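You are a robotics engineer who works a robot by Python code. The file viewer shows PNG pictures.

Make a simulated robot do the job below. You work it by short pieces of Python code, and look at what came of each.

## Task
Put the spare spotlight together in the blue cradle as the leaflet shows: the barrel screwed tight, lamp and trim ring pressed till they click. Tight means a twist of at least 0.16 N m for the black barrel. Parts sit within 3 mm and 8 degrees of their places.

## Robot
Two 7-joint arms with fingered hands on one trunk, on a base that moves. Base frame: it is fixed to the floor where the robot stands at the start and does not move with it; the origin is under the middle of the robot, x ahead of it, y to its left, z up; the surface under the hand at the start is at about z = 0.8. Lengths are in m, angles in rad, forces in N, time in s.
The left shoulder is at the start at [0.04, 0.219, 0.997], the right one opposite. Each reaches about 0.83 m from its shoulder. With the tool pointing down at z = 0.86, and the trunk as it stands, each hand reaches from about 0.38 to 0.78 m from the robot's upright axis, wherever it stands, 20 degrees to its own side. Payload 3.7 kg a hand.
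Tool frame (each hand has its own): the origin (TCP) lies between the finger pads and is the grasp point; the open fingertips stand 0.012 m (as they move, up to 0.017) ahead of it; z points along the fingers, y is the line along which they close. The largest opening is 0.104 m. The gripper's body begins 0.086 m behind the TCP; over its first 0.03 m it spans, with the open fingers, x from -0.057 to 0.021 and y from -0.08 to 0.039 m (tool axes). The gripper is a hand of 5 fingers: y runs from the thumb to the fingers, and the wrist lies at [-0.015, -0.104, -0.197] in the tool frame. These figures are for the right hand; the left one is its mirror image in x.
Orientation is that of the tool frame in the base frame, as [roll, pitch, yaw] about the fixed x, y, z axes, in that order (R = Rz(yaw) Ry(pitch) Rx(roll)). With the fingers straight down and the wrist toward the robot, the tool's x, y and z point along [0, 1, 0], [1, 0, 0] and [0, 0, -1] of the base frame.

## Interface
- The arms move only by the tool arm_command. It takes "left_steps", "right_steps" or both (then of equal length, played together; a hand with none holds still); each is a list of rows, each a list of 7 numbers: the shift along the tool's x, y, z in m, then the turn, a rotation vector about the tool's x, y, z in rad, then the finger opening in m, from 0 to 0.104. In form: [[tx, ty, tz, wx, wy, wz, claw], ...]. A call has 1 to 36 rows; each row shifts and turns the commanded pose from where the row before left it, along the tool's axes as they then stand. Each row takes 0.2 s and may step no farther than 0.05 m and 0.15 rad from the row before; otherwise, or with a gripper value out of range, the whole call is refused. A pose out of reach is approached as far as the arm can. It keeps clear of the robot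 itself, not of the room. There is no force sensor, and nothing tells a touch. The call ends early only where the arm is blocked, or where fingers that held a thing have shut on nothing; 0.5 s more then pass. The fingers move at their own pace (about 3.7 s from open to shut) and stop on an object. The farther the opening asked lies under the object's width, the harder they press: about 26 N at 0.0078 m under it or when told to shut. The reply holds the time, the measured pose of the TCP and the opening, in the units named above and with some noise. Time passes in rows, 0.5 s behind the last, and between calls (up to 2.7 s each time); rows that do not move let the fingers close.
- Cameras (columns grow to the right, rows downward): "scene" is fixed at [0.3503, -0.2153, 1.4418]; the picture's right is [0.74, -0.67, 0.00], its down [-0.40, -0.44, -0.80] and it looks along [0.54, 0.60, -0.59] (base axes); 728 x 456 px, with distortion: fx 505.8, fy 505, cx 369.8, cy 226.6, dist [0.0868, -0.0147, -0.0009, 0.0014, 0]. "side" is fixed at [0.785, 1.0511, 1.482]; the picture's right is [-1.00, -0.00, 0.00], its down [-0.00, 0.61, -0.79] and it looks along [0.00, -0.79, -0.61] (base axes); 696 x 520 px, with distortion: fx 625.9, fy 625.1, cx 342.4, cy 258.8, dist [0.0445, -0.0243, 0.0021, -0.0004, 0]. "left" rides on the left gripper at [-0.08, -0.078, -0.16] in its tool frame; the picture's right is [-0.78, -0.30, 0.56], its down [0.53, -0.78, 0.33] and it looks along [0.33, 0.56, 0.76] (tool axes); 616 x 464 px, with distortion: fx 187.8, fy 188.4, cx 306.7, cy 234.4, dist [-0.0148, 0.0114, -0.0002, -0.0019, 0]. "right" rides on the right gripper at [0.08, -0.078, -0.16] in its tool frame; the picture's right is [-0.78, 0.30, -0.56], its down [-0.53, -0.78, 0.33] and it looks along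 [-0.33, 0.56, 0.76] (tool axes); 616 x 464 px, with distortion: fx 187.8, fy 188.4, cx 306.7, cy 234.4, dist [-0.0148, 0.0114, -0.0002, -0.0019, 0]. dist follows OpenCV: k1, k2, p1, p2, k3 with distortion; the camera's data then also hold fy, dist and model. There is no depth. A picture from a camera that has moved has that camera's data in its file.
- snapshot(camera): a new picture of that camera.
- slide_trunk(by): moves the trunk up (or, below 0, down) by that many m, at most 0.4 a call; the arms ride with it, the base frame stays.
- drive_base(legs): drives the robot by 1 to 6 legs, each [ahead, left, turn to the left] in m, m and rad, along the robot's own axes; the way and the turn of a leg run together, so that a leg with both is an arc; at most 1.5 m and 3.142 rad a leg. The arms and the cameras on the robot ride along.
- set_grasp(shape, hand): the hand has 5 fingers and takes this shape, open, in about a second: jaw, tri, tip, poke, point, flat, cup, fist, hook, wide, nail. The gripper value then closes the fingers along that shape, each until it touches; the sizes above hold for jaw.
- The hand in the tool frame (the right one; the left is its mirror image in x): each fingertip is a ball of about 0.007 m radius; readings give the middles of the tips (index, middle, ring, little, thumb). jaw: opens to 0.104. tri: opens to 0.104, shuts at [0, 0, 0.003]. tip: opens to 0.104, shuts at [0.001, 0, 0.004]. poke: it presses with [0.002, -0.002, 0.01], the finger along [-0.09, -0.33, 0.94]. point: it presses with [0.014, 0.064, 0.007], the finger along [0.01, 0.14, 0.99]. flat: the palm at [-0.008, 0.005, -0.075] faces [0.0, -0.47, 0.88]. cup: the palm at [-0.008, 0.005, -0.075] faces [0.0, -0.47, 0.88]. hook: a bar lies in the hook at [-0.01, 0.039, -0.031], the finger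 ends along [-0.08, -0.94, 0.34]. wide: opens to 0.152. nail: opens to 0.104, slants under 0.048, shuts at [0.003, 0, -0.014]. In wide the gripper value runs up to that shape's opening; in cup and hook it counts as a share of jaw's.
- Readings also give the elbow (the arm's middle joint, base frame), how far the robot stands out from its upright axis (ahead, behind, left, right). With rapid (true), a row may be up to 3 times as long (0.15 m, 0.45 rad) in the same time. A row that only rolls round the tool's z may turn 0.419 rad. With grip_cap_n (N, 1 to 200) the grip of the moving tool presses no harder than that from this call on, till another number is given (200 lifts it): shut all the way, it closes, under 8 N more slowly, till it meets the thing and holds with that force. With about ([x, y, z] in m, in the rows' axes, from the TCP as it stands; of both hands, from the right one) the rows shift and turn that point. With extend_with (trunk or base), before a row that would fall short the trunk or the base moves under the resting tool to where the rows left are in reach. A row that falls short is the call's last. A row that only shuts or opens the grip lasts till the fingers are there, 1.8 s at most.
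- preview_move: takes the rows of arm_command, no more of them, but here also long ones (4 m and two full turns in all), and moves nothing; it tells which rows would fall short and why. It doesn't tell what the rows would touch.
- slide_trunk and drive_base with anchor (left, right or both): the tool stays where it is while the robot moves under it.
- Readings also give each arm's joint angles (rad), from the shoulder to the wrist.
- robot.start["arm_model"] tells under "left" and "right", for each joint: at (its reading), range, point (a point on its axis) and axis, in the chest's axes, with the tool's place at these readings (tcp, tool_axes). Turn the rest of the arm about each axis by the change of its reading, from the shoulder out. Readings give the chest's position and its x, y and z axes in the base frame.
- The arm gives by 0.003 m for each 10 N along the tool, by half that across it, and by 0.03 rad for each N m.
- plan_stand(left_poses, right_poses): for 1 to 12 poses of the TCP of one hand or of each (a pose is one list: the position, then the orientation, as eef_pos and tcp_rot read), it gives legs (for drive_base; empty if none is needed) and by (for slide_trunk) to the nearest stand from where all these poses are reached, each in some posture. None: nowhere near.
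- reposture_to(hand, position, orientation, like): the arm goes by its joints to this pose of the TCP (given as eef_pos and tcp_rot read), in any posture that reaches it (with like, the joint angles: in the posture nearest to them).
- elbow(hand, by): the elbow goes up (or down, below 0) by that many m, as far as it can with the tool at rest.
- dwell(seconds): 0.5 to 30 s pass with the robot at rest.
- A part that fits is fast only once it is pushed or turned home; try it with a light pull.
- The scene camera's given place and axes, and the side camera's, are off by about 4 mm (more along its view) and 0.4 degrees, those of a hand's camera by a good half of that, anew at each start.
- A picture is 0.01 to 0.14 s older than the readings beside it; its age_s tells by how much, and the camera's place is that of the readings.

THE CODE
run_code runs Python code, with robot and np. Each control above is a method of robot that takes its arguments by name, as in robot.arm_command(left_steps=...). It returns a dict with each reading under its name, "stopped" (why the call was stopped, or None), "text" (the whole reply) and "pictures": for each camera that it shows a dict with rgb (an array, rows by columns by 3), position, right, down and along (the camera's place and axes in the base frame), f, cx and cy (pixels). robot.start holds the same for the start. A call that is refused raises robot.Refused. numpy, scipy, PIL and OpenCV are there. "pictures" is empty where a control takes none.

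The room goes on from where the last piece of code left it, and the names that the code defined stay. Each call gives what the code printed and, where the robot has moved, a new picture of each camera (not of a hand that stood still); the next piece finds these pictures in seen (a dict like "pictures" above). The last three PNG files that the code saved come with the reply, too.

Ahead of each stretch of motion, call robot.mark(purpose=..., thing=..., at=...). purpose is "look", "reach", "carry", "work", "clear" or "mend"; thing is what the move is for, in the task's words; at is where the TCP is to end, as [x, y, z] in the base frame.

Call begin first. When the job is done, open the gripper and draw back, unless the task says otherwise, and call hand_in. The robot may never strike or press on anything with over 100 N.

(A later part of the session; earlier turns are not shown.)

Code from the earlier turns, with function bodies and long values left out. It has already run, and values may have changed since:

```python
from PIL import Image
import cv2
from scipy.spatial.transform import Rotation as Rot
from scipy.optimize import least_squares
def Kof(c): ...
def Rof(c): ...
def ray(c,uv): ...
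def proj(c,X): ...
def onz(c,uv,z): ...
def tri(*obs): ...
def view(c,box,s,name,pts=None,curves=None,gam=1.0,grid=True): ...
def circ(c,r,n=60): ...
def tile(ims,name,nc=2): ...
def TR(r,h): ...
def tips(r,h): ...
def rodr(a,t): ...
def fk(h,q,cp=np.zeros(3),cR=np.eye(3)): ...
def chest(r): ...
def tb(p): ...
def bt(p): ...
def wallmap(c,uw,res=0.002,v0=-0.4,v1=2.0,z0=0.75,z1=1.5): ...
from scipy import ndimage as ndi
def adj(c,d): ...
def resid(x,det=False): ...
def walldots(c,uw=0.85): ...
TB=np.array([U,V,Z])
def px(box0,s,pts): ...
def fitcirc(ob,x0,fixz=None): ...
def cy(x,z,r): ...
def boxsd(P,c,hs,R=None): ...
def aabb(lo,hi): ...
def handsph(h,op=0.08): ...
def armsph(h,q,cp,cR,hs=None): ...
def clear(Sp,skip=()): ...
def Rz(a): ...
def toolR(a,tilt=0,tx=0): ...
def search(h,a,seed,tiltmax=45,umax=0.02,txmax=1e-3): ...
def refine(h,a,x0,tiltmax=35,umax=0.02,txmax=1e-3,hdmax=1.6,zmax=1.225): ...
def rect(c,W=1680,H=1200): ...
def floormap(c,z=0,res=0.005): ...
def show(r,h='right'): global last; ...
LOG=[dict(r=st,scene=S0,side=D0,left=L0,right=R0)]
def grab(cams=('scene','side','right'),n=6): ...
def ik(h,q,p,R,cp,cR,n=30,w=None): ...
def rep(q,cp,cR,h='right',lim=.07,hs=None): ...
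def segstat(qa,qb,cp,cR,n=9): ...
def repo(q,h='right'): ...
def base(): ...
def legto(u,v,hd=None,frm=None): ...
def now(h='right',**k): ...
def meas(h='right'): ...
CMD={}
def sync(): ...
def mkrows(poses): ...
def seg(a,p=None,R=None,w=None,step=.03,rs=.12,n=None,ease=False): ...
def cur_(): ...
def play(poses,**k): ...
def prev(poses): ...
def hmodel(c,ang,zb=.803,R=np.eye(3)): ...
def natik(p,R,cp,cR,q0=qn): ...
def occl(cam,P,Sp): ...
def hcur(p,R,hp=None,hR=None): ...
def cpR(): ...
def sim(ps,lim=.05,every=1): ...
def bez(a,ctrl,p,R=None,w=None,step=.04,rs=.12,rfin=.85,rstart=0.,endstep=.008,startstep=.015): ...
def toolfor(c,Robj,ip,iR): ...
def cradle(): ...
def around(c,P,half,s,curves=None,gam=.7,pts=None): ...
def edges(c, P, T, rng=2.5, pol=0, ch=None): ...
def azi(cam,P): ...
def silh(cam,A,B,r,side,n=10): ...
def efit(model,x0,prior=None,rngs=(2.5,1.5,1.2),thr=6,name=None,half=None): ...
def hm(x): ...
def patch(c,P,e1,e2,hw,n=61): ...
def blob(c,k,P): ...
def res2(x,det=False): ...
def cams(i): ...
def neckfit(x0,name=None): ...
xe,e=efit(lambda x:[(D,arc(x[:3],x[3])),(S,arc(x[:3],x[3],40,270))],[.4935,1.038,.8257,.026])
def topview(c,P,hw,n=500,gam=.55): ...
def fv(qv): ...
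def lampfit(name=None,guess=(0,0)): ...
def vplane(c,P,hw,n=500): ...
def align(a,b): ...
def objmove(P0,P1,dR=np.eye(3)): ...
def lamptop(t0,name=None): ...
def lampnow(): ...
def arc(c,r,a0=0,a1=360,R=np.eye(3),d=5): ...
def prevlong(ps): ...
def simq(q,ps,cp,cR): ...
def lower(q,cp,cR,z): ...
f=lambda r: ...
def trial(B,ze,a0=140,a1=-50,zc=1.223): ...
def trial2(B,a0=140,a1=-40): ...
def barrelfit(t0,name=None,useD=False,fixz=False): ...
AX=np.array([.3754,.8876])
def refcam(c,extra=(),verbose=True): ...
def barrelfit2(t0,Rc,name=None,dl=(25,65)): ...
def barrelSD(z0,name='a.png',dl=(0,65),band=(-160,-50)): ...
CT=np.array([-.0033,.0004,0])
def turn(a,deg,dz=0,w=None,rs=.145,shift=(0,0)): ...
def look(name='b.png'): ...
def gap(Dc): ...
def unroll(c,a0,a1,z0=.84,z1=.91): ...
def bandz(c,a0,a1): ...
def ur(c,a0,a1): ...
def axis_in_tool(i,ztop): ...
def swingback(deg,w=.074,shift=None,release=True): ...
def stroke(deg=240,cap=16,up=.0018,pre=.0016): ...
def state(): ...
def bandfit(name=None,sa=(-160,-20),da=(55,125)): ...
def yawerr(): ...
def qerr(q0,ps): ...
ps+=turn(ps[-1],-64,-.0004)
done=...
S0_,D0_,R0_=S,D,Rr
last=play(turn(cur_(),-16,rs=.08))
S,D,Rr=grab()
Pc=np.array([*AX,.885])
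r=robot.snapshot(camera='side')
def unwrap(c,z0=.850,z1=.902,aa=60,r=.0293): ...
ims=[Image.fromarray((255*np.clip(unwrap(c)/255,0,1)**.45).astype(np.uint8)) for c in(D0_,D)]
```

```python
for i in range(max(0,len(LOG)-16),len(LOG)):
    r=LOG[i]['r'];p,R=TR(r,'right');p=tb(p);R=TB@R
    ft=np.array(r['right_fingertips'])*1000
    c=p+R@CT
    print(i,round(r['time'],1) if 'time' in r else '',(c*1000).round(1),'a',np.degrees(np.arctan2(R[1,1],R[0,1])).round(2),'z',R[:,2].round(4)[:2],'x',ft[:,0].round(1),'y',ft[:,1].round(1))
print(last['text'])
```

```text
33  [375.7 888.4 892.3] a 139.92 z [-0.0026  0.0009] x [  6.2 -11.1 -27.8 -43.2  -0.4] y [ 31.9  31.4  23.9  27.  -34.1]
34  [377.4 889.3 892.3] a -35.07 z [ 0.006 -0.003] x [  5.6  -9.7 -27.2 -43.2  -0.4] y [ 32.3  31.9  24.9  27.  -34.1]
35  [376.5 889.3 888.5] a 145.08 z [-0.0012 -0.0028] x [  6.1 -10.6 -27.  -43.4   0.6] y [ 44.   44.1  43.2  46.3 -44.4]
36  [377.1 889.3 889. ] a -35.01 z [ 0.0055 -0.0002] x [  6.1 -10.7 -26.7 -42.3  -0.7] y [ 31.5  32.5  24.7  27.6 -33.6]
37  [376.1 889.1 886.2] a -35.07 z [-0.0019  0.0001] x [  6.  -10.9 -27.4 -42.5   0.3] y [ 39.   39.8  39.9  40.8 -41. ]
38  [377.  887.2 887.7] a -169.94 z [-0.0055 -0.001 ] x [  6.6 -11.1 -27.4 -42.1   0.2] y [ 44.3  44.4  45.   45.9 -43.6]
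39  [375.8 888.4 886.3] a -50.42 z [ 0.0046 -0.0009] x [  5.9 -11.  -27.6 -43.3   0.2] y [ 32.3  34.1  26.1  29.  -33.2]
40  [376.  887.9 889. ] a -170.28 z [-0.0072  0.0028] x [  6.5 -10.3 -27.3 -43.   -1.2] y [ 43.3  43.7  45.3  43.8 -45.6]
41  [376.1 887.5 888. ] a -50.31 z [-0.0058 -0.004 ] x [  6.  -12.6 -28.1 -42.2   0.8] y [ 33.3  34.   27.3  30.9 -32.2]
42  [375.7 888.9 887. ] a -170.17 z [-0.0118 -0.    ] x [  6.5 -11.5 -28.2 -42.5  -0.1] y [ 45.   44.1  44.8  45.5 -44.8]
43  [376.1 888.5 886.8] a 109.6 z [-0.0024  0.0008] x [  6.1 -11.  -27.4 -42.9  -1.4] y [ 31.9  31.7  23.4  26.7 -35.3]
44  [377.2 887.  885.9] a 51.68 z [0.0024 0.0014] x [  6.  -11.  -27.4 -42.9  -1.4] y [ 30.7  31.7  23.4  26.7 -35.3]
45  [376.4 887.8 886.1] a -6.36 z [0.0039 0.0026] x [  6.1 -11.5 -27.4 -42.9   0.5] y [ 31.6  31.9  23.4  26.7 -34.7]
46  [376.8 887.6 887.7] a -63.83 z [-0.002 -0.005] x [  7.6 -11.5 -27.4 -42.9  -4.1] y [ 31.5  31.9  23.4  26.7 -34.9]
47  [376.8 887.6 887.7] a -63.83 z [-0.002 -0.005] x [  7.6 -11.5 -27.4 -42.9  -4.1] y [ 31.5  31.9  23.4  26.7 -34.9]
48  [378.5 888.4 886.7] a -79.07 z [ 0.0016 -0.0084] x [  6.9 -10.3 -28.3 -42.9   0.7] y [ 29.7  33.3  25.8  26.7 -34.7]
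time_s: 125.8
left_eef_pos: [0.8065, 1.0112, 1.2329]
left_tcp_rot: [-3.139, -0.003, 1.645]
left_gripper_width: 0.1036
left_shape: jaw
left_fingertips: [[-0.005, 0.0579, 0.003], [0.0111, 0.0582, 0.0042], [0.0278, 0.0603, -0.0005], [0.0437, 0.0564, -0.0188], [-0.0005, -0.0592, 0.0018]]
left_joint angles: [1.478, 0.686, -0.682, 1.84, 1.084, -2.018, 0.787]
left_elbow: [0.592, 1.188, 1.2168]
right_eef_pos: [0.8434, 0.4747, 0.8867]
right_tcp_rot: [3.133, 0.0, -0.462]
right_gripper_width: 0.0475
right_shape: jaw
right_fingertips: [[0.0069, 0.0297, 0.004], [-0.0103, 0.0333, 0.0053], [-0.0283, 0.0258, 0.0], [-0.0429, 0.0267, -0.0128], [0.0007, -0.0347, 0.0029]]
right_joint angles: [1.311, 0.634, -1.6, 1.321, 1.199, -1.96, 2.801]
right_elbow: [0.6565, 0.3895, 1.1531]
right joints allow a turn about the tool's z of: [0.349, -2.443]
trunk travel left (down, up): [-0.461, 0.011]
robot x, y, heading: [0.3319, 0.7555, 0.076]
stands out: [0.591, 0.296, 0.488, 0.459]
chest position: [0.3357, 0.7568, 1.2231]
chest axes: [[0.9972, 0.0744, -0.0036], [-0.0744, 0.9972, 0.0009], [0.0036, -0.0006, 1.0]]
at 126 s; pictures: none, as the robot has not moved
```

```python
ims=[]
for i,ac in [(43,110),(44,52),(45,-6),(47,-64),(48,-80)]:
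    cs=cams(i); c=cs[2]
    ims.append(view(c,(260,195,370,330),5,None,gam=.5))
    c2=refcam(c,verbose=True)
    M0=np.c_[c['right'],c['down'],c['along']];M1=np.c_[c2['right'],c2['down'],c2['along']]
    p,R=TR(LOG[i]['r'],'right');dR=M1@M0.T
    R2=TB@dR@R;p2=tb(np.array(c2['position'])+dR@(p-np.array(c['position'])))
    print(i,ac,np.degrees(Rot.from_matrix(R2@toolR(ac).T).as_rotvec()).round(2),((p2+R2@CT)*1000).round(1))
tile(ims,'b.png',3)
```

```text
[('s1', [-1.4, 0.1]), ('s3', [-0.7, -1.0]), ('s4', [-1.4, -0.0]), ('w13', [-0.9, -0.1]), ('w14', [-0.6, -0.2])] [ 1.3673 -0.0383 -0.5356 -0.2383  0.7043  0.2534] 0.8500092016892609
43 110 [ 0.07  0.12 -0.43] [377.  888.9 888. ]
[('s3', [-0.3, -0.7]), ('w13', [0.3, 0.5]), ('w14', [0.4, 0.5])] [ 0.1253  0.5014 -0.5558  0.7495  0.0406 -2.7668] 0.046520076403226085
44 52 [ 0.02 -0.19 -0.18] [377.  886.5 886.3]
[('s3', [0.6, 0.7]), ('lens', [0.7, 0.6])] [-0.3716 -0.2837  0.1372  1.6736 -1.595  -0.0753] 0.03104799504563971
45 -6 [ 0.24 -0.26 -0.27] [376.9 888.5 885.8]
[('s1', [0.6, -1.4]), ('s4', [0.2, 0.4])] [ 0.0323 -0.054  -3.4737  0.6011 -0.3431 -0.3495] 0.29218356929294487
47 -64 [-0.29  0.1   0.21] [377.1 889.7 890.4]
[('s4', [0.2, 1.0])] [-0.1464 -0.587  -0.0372  2.7775 -0.6836  0.286 ] 0.04804839787382775
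48 -80 [-0.57 -0.19  1.02] [379.5 887.7 886.9]
at 126 s; pictures: b.png
```

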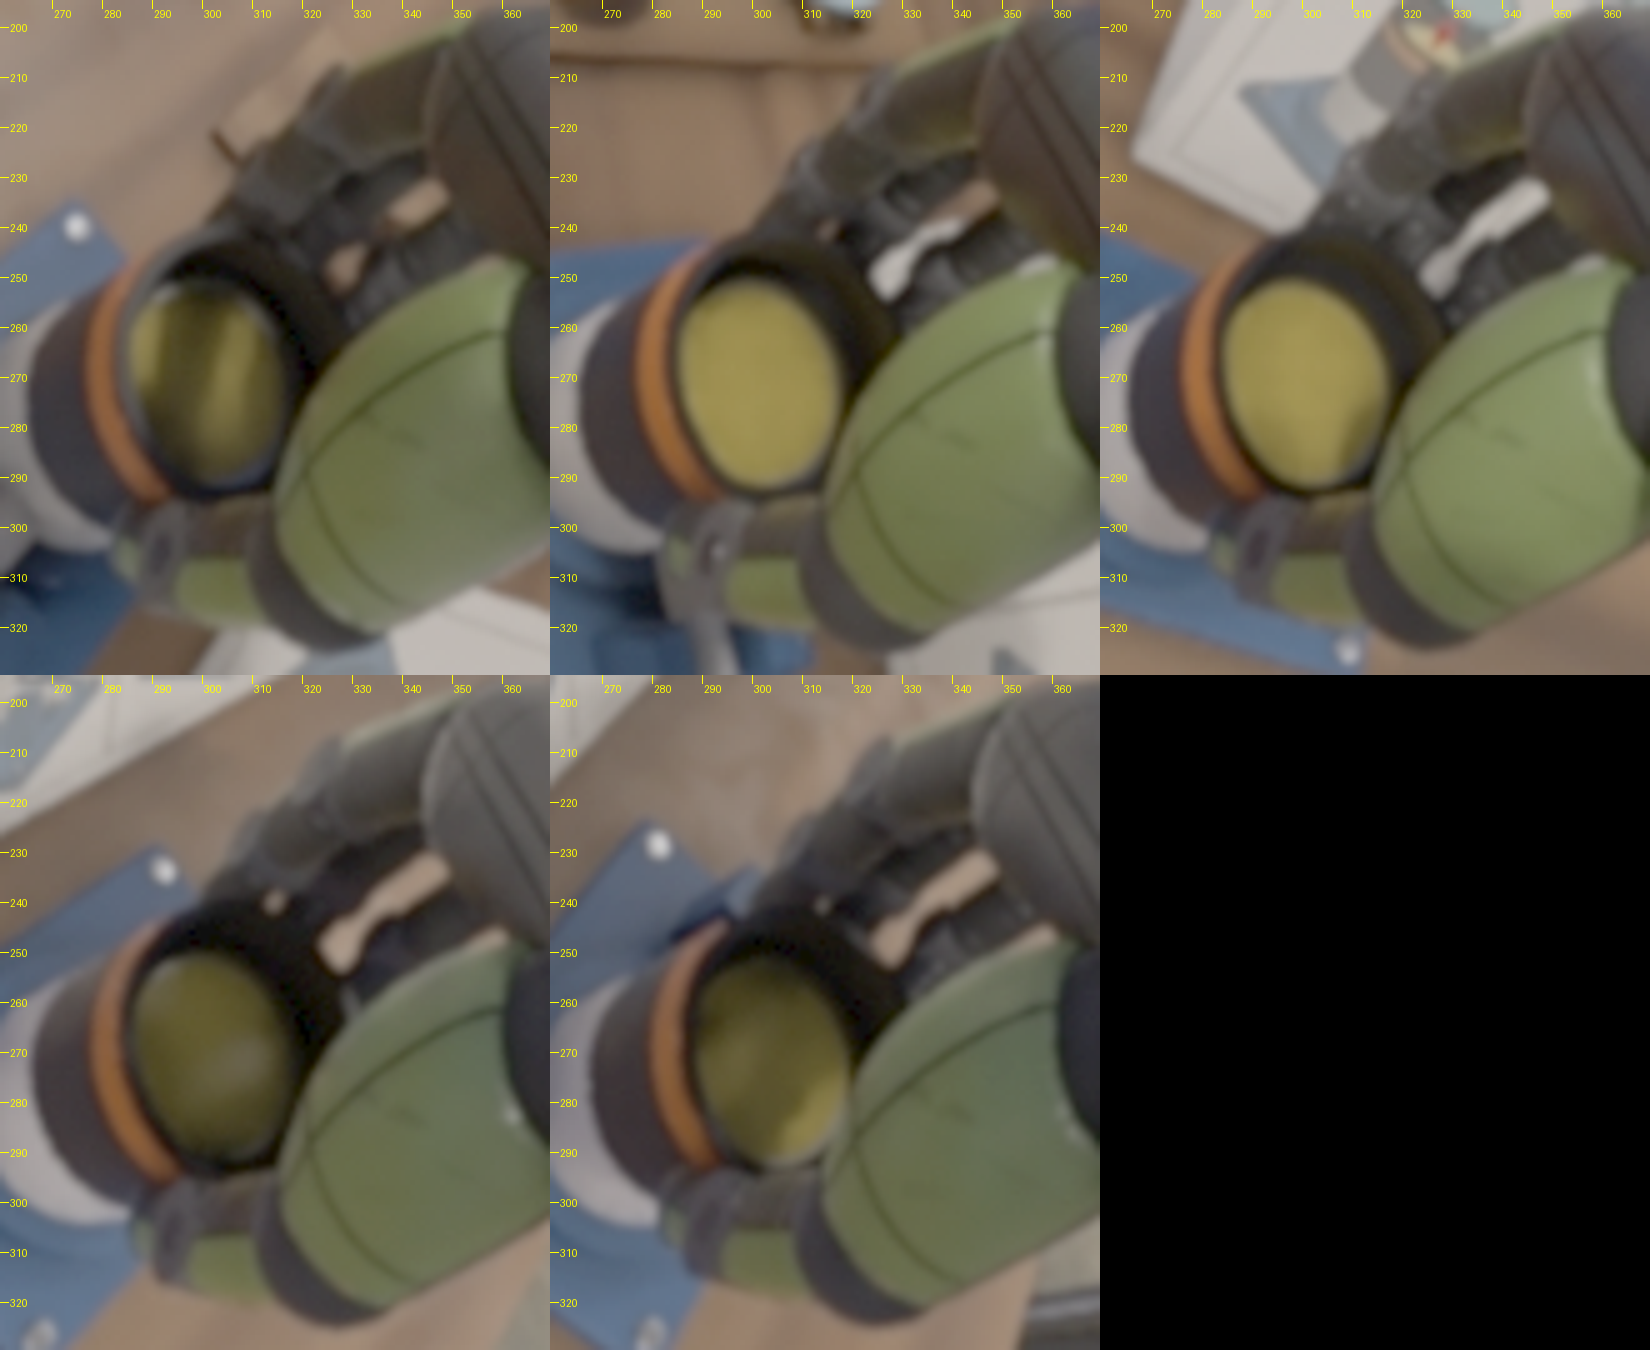

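```python
Rl,Dl,Sl=Rr,D,S
robot.mark(purpose='clear',thing='black barrel',at=bt([*CMD['p'][:2],.925]).tolist())
last=play(seg(cur_(),w=.070,n=1))
S,D,Rr=grab()
def relpose(c0,c1):
    g0,g1=[cv2.cvtColor(np.clip(c['rgb'],0,255).astype(np.uint8),cv2.COLOR_RGB2GRAY) for c in(c0,c1)]
    m=np.full(g0.shape,255,np.uint8);cv2.fillPoly(m,[np.array([[240,240],[330,180],[420,185],[616,280],[616,464],[400,464],[380,350],[260,340]])],0)
    p=cv2.goodFeaturesToTrack(g0,300,.01,6,mask=m);p1,st,er=cv2.calcOpticalFlowPyrLK(g0,g1,p,None,winSize=(15,15));ok=st.ravel()==1
    K=np.array([[187.8,0,306.7],[0,188.4,234.4],[0,0,1]]);ds=np.array([-.0148,.0114,-.0002,-.0019,0])
    a,b=[np.c_[cv2.undistortPoints(x[ok],K,ds)[:,0],np.ones(ok.sum())] for x in(p,p1)]
    M=TB@np.c_[c0['right'],c0['down'],c0['along']];a=a@M.T;b=b@M.T;a/=np.linalg.norm(a,axis=1)[:,None];b/=np.linalg.norm(b,axis=1)[:,None]
    o=tb(c0['position']);t=(.806-o[2])/a[:,2];X=o+a*t[:,None]
    n=np.array([.26,0,-.151]);t2=((np.array([.449,0,.807])-o)@n)/(a@n);X2=o+a*t2[:,None];lf=(t2>0)&(X2[:,2]>.807)&(X2[:,2]<1.07)&(X2[:,1]>.5)&(X2[:,1]<.93)
    t=np.where(lf,t2,np.where((t>0)&(X[:,0]>.21),t,2.));X=a*t[:,None]
    def f(x):
        Y=(X-x[:3])@Rot.from_rotvec(x[3:]).as_matrix();return (Y/np.linalg.norm(Y,axis=1)[:,None]-b).ravel()*188
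    s=least_squares(f,np.zeros(6),loss='cauchy',f_scale=.1,x_scale=.001);return (s.x[:3]*1000).round(2),np.degrees(s.x[3:]).round(3),np.median(abs(s.fun)),ok.sum()
print(relpose(Rl,Rr))
print(bandfit('b.png'),gap(D))
```

```text
stopped None t 127.6 | tcp [0.3803 0.8893 0.8864] a -80.1 z [-0.001  -0.0059 -1.    ] w 0.0708
 q [1.309, 0.632, -1.593, 1.312, 1.204, -1.963, 2.81] elbow [0.2881 0.7118 1.1535] base [-0.1953  0.8018] 41.8 chest [-0.1947  0.8043  1.2226]
 meas-cmd mm [ 1.5 -0.2  2.6] deg [-0.34  0.06 -0.1 ] ({}, array([0.286, 0.71 , 1.153]))
["right joints allow a turn about the tool's z of: [0.349, -2.443]"]
(array([ 0.56, -0.78,  0.35]), array([ 0.057,  0.073, -1.02 ]), np.float64(0.03387778697059218), np.int64(270))
(array([0.3755, 0.8889, 0.9012]), 0.1) [0.8562, 0.857, 0.8578]
at 128 s; pictures: scene, right, side, b.png
```

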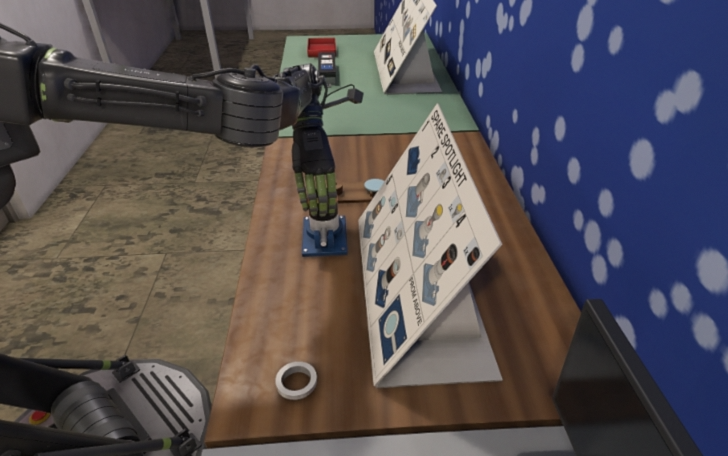

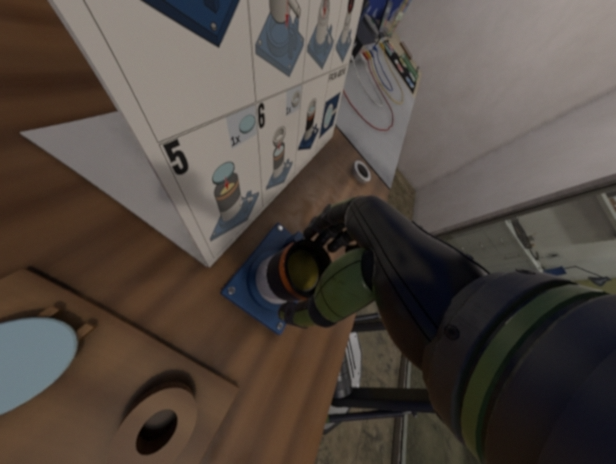

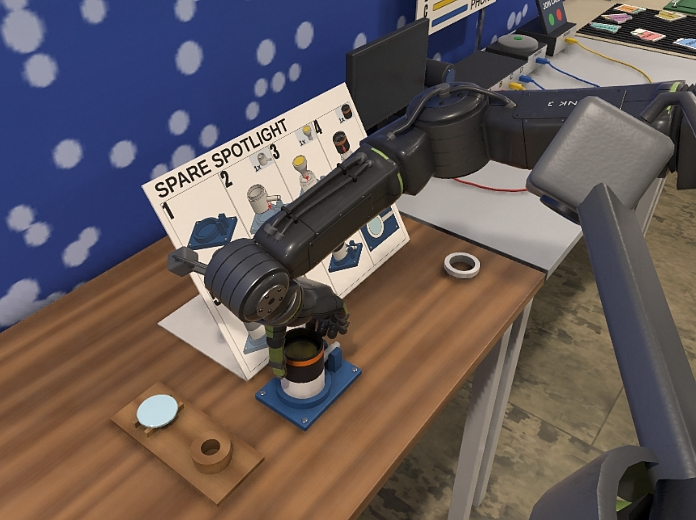

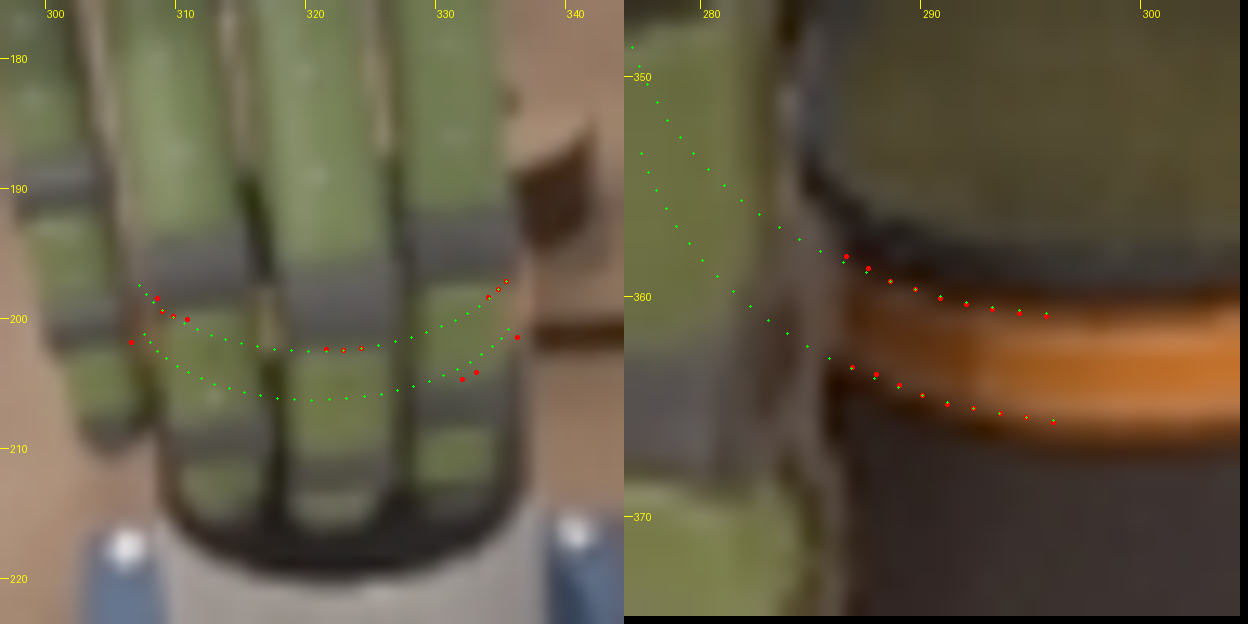

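```python
print(xe)
Rg=toolR(0); CT3=np.array([-.0015,0,0])
pg=np.array([xe[0],xe[1],.868])-Rg@CT3
c0=CMD['p']
ps=bez(cur_(),[c0+[0,0,.06],c0+[0,.01,.08],[.40,1.03,.95],[*pg[:2],.93]],pg,Rg,rstart=.15,rfin=.9,rs=.13,step=.035)
print(len(ps));q=sim(ps,every=2);prev(ps)
for i in range(14,30):
    r=LOG[i]['r'];ft=np.array(r['right_fingertips'])*1000;print(i,r['right_gripper_width'],ft[:,1].round(1),ft[:,2].round(1))
tile([around(S,xe[:3],20,16,gam=.6),around(D,xe[:3],32,10,gam=.6),around(cams(45)[2],xe[:3],32,10,gam=.6)],'b.png',3)
```

```text
[0.4936 1.0376 0.8264 0.0256]
15
[0.379 0.89  0.893] [ 1.32  0.63 -1.59  1.32  1.21 -1.97  2.81] 0.0 ({}, array([0.287, 0.71 , 1.155]))
[0.381 0.9   0.929] [ 1.4   0.64 -1.61  1.37  1.22 -2.01  2.74] 0.0 ({}, array([0.29 , 0.712, 1.177]))
[0.393 0.937 0.946] [ 1.46  0.57 -1.65  1.33  1.14 -1.95  2.51] 0.0 ({}, array([0.288, 0.734, 1.19 ]))
[0.414 0.975 0.944] [ 1.48  0.5  -1.69  1.24  1.06 -1.82  2.26] 0.0 ({}, array([0.283, 0.756, 1.195]))
[0.44  1.008 0.934] [ 1.48  0.45 -1.73  1.12  0.99 -1.63  2.01] 0.0 ({}, array([0.278, 0.771, 1.193]))
[0.471 1.031 0.913] [ 1.45  0.42 -1.75  0.99  0.94 -1.4   1.76] 0.0 ({'leaf': ('fing', 0.04)}, array([0.274, 0.78 , 1.183]))
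[0.491 1.039 0.883] [ 1.4   0.43 -1.76  0.92  0.92 -1.16  1.54] 0.0 ({}, array([0.273, 0.774, 1.168]))
[0.494 1.039 0.868] [ 1.37  0.43 -1.77  0.9   0.92 -1.09  1.49] 0.0 ({}, array([0.272, 0.772, 1.161]))
every row is in reach
14 0.0488 [ 33.1  31.8  26.9  29.1 -34.1] [  3.8   3.5  -0.6 -12.7   2.4]
15 0.0488 [ 33.1  31.8  26.9  29.1 -34.1] [  3.8   3.5  -0.6 -12.7   2.4]
16 0.0684 [ 40.7  42.3  42.1  43.5 -42.3] [  3.3   4.1  -0.3 -12.6   3.1]
17 0.0684 [ 40.7  42.3  42.1  43.5 -42.3] [  3.3   4.1  -0.3 -12.6   3.1]
18 0.0684 [ 40.7  42.3  42.1  43.5 -42.3] [  3.3   4.1  -0.3 -12.6   3.1]
19 0.0373 [ 28.8  27.2  20.8  22.9 -27.3] [  3.6   4.2   0.1 -12.3   2.7]
20 0.0378 [ 28.8  26.8  20.8  22.9 -28.1] [  3.6   4.1   0.1 -12.3   2.7]
21 0.0378 [ 28.8  27.   20.8  22.9 -28.1] [  3.6   3.6   0.1 -12.3   2.7]
22 0.0378 [ 28.8  27.   20.8  22.9 -28.1] [  3.6   3.6   0.1 -12.3   2.7]
23 0.0378 [ 28.8  27.   20.8  22.9 -28.1] [  3.6   3.6   0.1 -12.3   2.7]
24 0.0374 [ 26.4  25.8  20.8  22.9 -28.1] [  4.1   3.4   0.1 -12.3   2.7]
25 0.0385 [ 26.4  25.8  20.8  22.9 -29.6] [  4.1   3.4   0.1 -12.3   1.9]
26 0.0374 [ 26.4  27.3  20.8  22.9 -29.6] [  4.1   4.    0.1 -12.3   1.9]
27 0.0794 [ 45.6  45.7  46.6  48.2 -46.9] [  3.3   4.    1.  -14.2   2.7]
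28 0.0794 [ 45.6  45.7  46.6  48.2 -46.9] [  3.3   4.    1.  -14.2   2.7]
29 0.0813 [ 46.2  47.   46.6  48.2 -48.1] [  4.2   4.3   1.  -14.2   3.1]
at 128 s; pictures: scene, side, b.png
```

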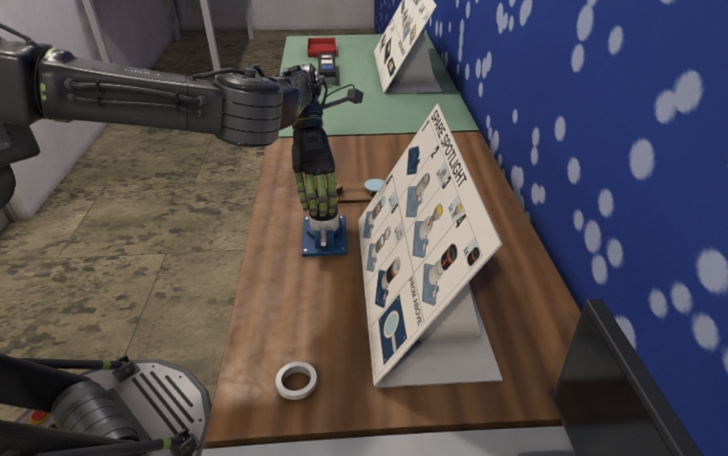

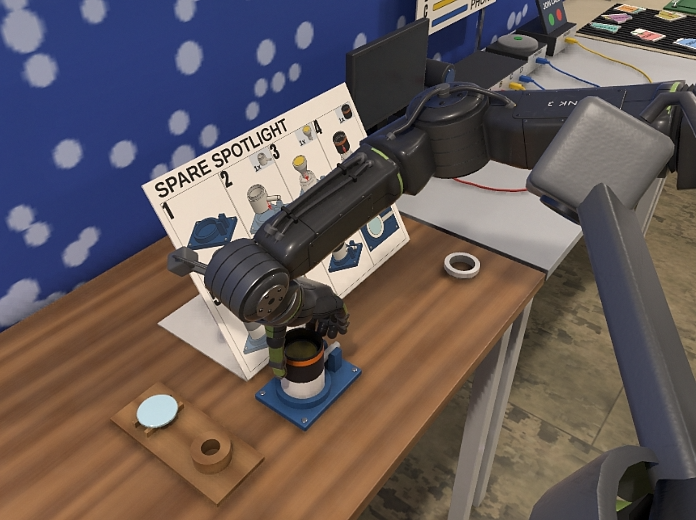

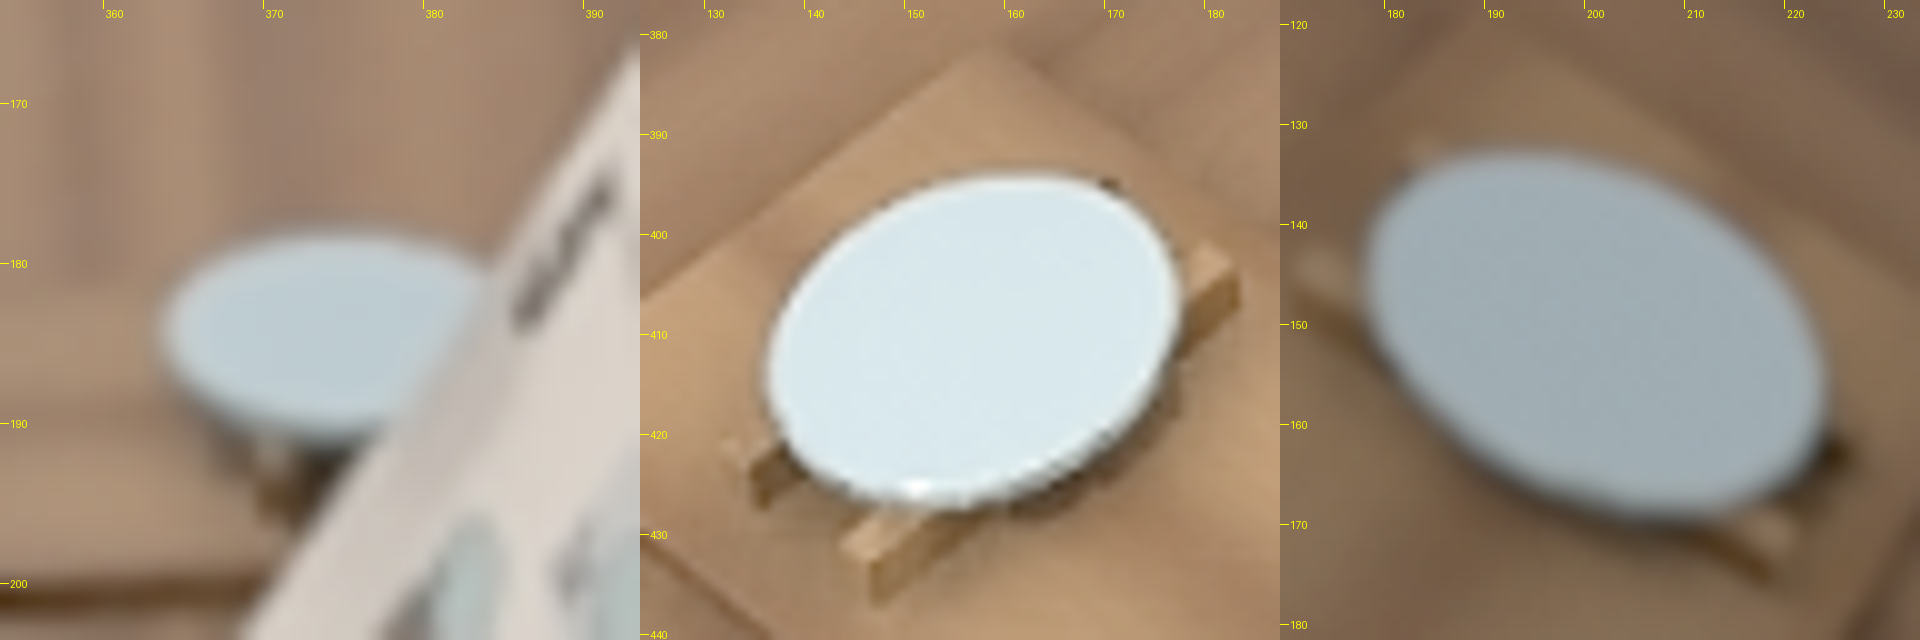

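```python
robot.mark(purpose='reach',thing='lens',at=bt([*pg[:2],.830]).tolist())
ps=bez(cur_(),[c0+[0,0,.07],c0+[0,.0,.08],[.39,1.04,.95],[*pg[:2],.93]],pg,Rg,w=.08,rstart=.15,rfin=.9,rs=.13,step=.035)
last=play(ps)
last=robot.set_grasp(shape='tri',hand='right');show(last);CMD['w']=.104
print(np.array(last['right_fingertips'])*1000)
S,D,Rr=grab()
Pc=np.array([*xe[:2],.85])
tile([around(S,Pc,40,8,gam=.6),around(D,Pc,80,4,gam=.6),around(Rr,Pc,80,4,gam=.6,curves=[bt(circ(xe[:3],xe[3]))])],'b.png',3)
print(bandfit('c.png'),gap(D))
```

```text
stopped None t 131.0 | tcp [0.4952 1.0377 0.8706] a -0.3 z [-0.0016  0.     -1.    ] w 0.0807
 q [1.44, 0.431, -1.913, 0.922, 1.012, -1.049, 1.538] elbow [0.2746 0.7745 1.1774] base [-0.1953  0.8018] 41.8 chest [-0.1945  0.8048  1.2223]
 meas-cmd mm [ 1.6 -1.4  2.6] deg [ 0.    0.09 -0.29] ({'leaf': ('palm', 0.052), 'table': ('fing', 0.058)}, array([0.275, 0.775, 1.177]))
["right joints allow a turn about the tool's z of: [0.524, -0.873]"]
stopped None t 131.9 | tcp [0.4951 1.0377 0.8706] a -0.4 z [-0.0016  0.002  -1.    ] w 0.0958
 q [1.44, 0.433, -1.913, 0.922, 1.012, -1.049, 1.539] elbow [0.2746 0.7745 1.1774] base [-0.1953  0.8018] 41.8 chest [-0.1945  0.8047  1.2223]
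[[  7.9  59.4   3.4]
 [ -9.5  58.2   3.7]
 [-25.5  -5.9 -51.6]
 [-37.2  -9.2 -57.6]
 [ -0.6 -58.5   1.5]]
(array([0.3758, 0.8868, 0.8986]), 0.11) [0.8562, 0.857, 0.8578]
at 134 s; pictures: scene, right, side, b.png, c.png
```

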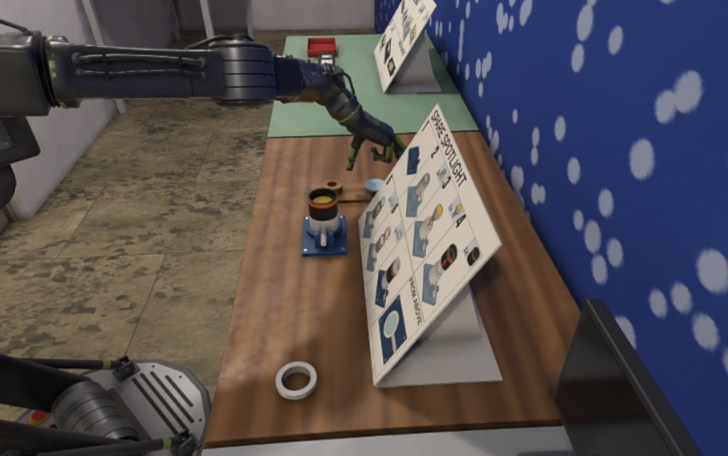

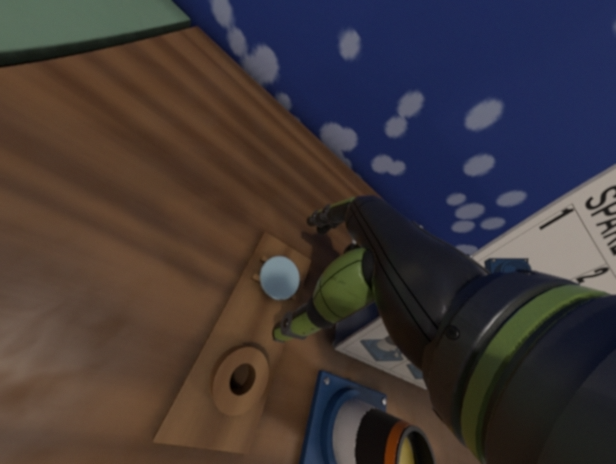

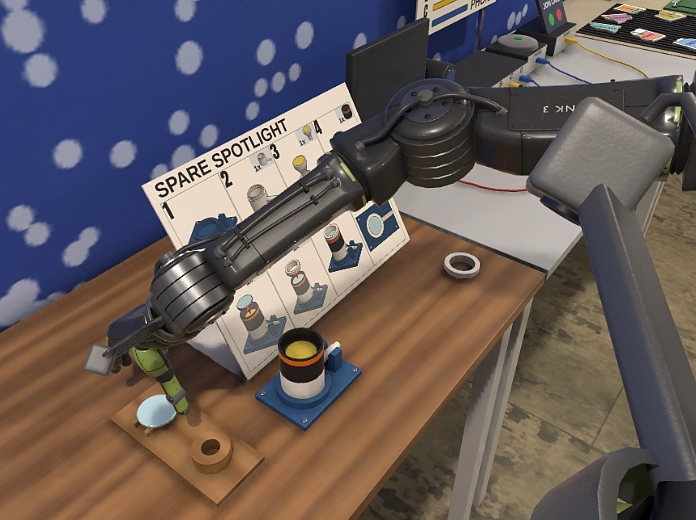

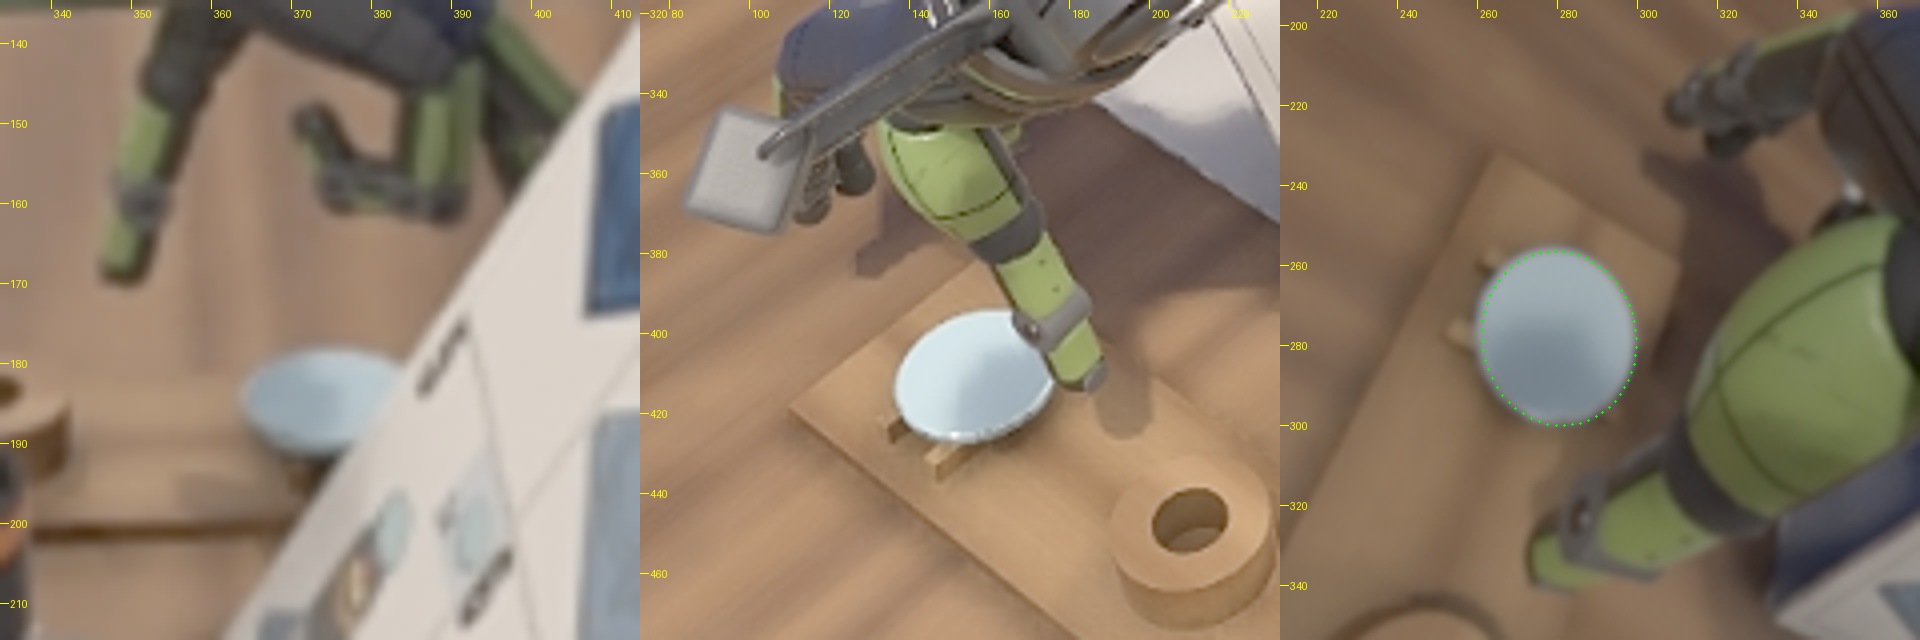

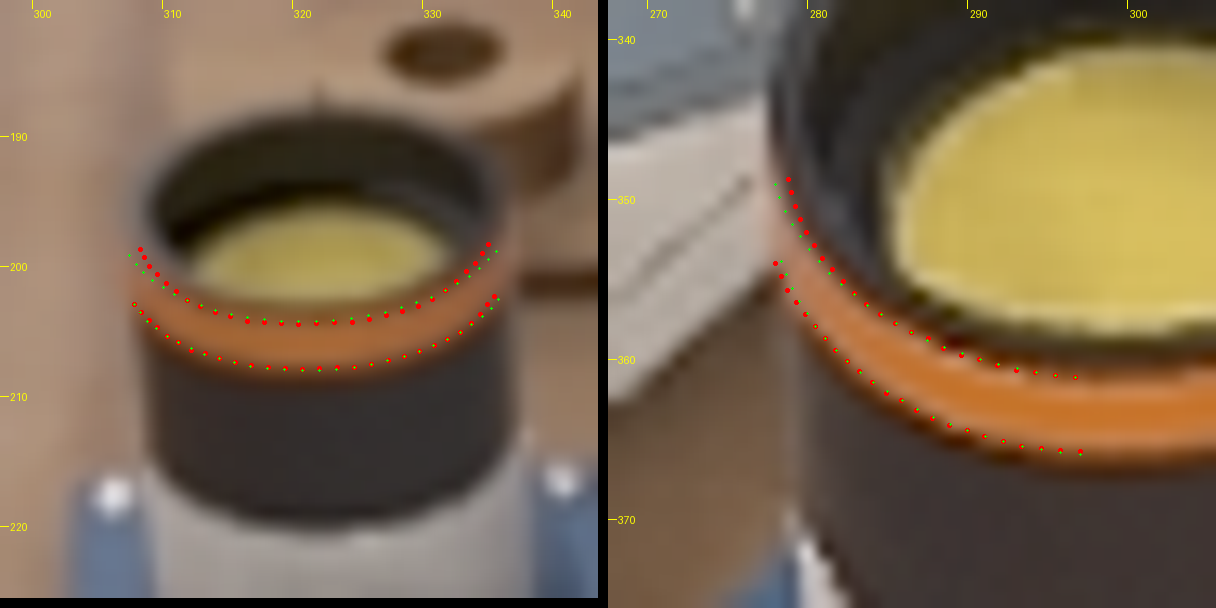

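```python
Sb,Db,Rb=S,D,Rr; ib=len(LOG)-1
Rc=refcam(Rr)
T=tips(last,'right');print(tb(T))
def sph(c,P,r=.007,n=24):
    d=np.array(P)-np.array(c['position']);d/=np.linalg.norm(d);a=np.cross(d,[0,0,1.]);a/=np.linalg.norm(a);b=np.cross(d,a);t=np.linspace(0,2*np.pi,n,endpoint=False)[:,None]
    return P+r*(a*np.cos(t)+b*np.sin(t))
ims=[around(c,tb(T[4]),h,320//h,curves=[sph(c,t) for t in T]) for c,h in((S,10),(D,16),(Rr,20))]
ims+=[around(c,tb(T[0]),h,320//h,curves=[sph(c,t) for t in T]) for c,h in((D,16),(Rr,20))]
ims+=[around(Rc,xe[:3],32,10,curves=[bt(circ(xe[:3],xe[3]))])]
tile(ims,'b.png',3)
tile([around(S,[*AX,.89],20,20,gam=.5),around(D,[*AX,.89],28,14,gam=.5)],'c.png',2)
print(azi(S,xe[:2]),azi(D,xe[:2]),azi(Rc,xe[:2]),azi(D,AX),azi(S,AX))
```

```text
[('s2', [-0.2, -0.0]), ('lens', [-0.4, -0.6]), ('w3', [-0.4, -1.1]), ('w4', [0.2, -0.7]), ('w5', [0.1, -0.8]), ('w9', [0.4, -0.6]), ('w12', [-0.1, -0.5])] [ 0.8052  1.0692  0.6129  1.348  -0.9192  1.8847] 0.1865692165305859
[[0.5546 1.0452 0.8671]
 [0.5533 1.0278 0.8668]
 [0.4891 1.0121 0.9222]
 [0.4858 1.0004 0.9281]
 [0.4366 1.0375 0.8692]]
-94.83486758578555 151.98178087084636 133.84793547614512 132.76702364872952 -87.72961646820578
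at 134 s; pictures: b.png, c.png
```

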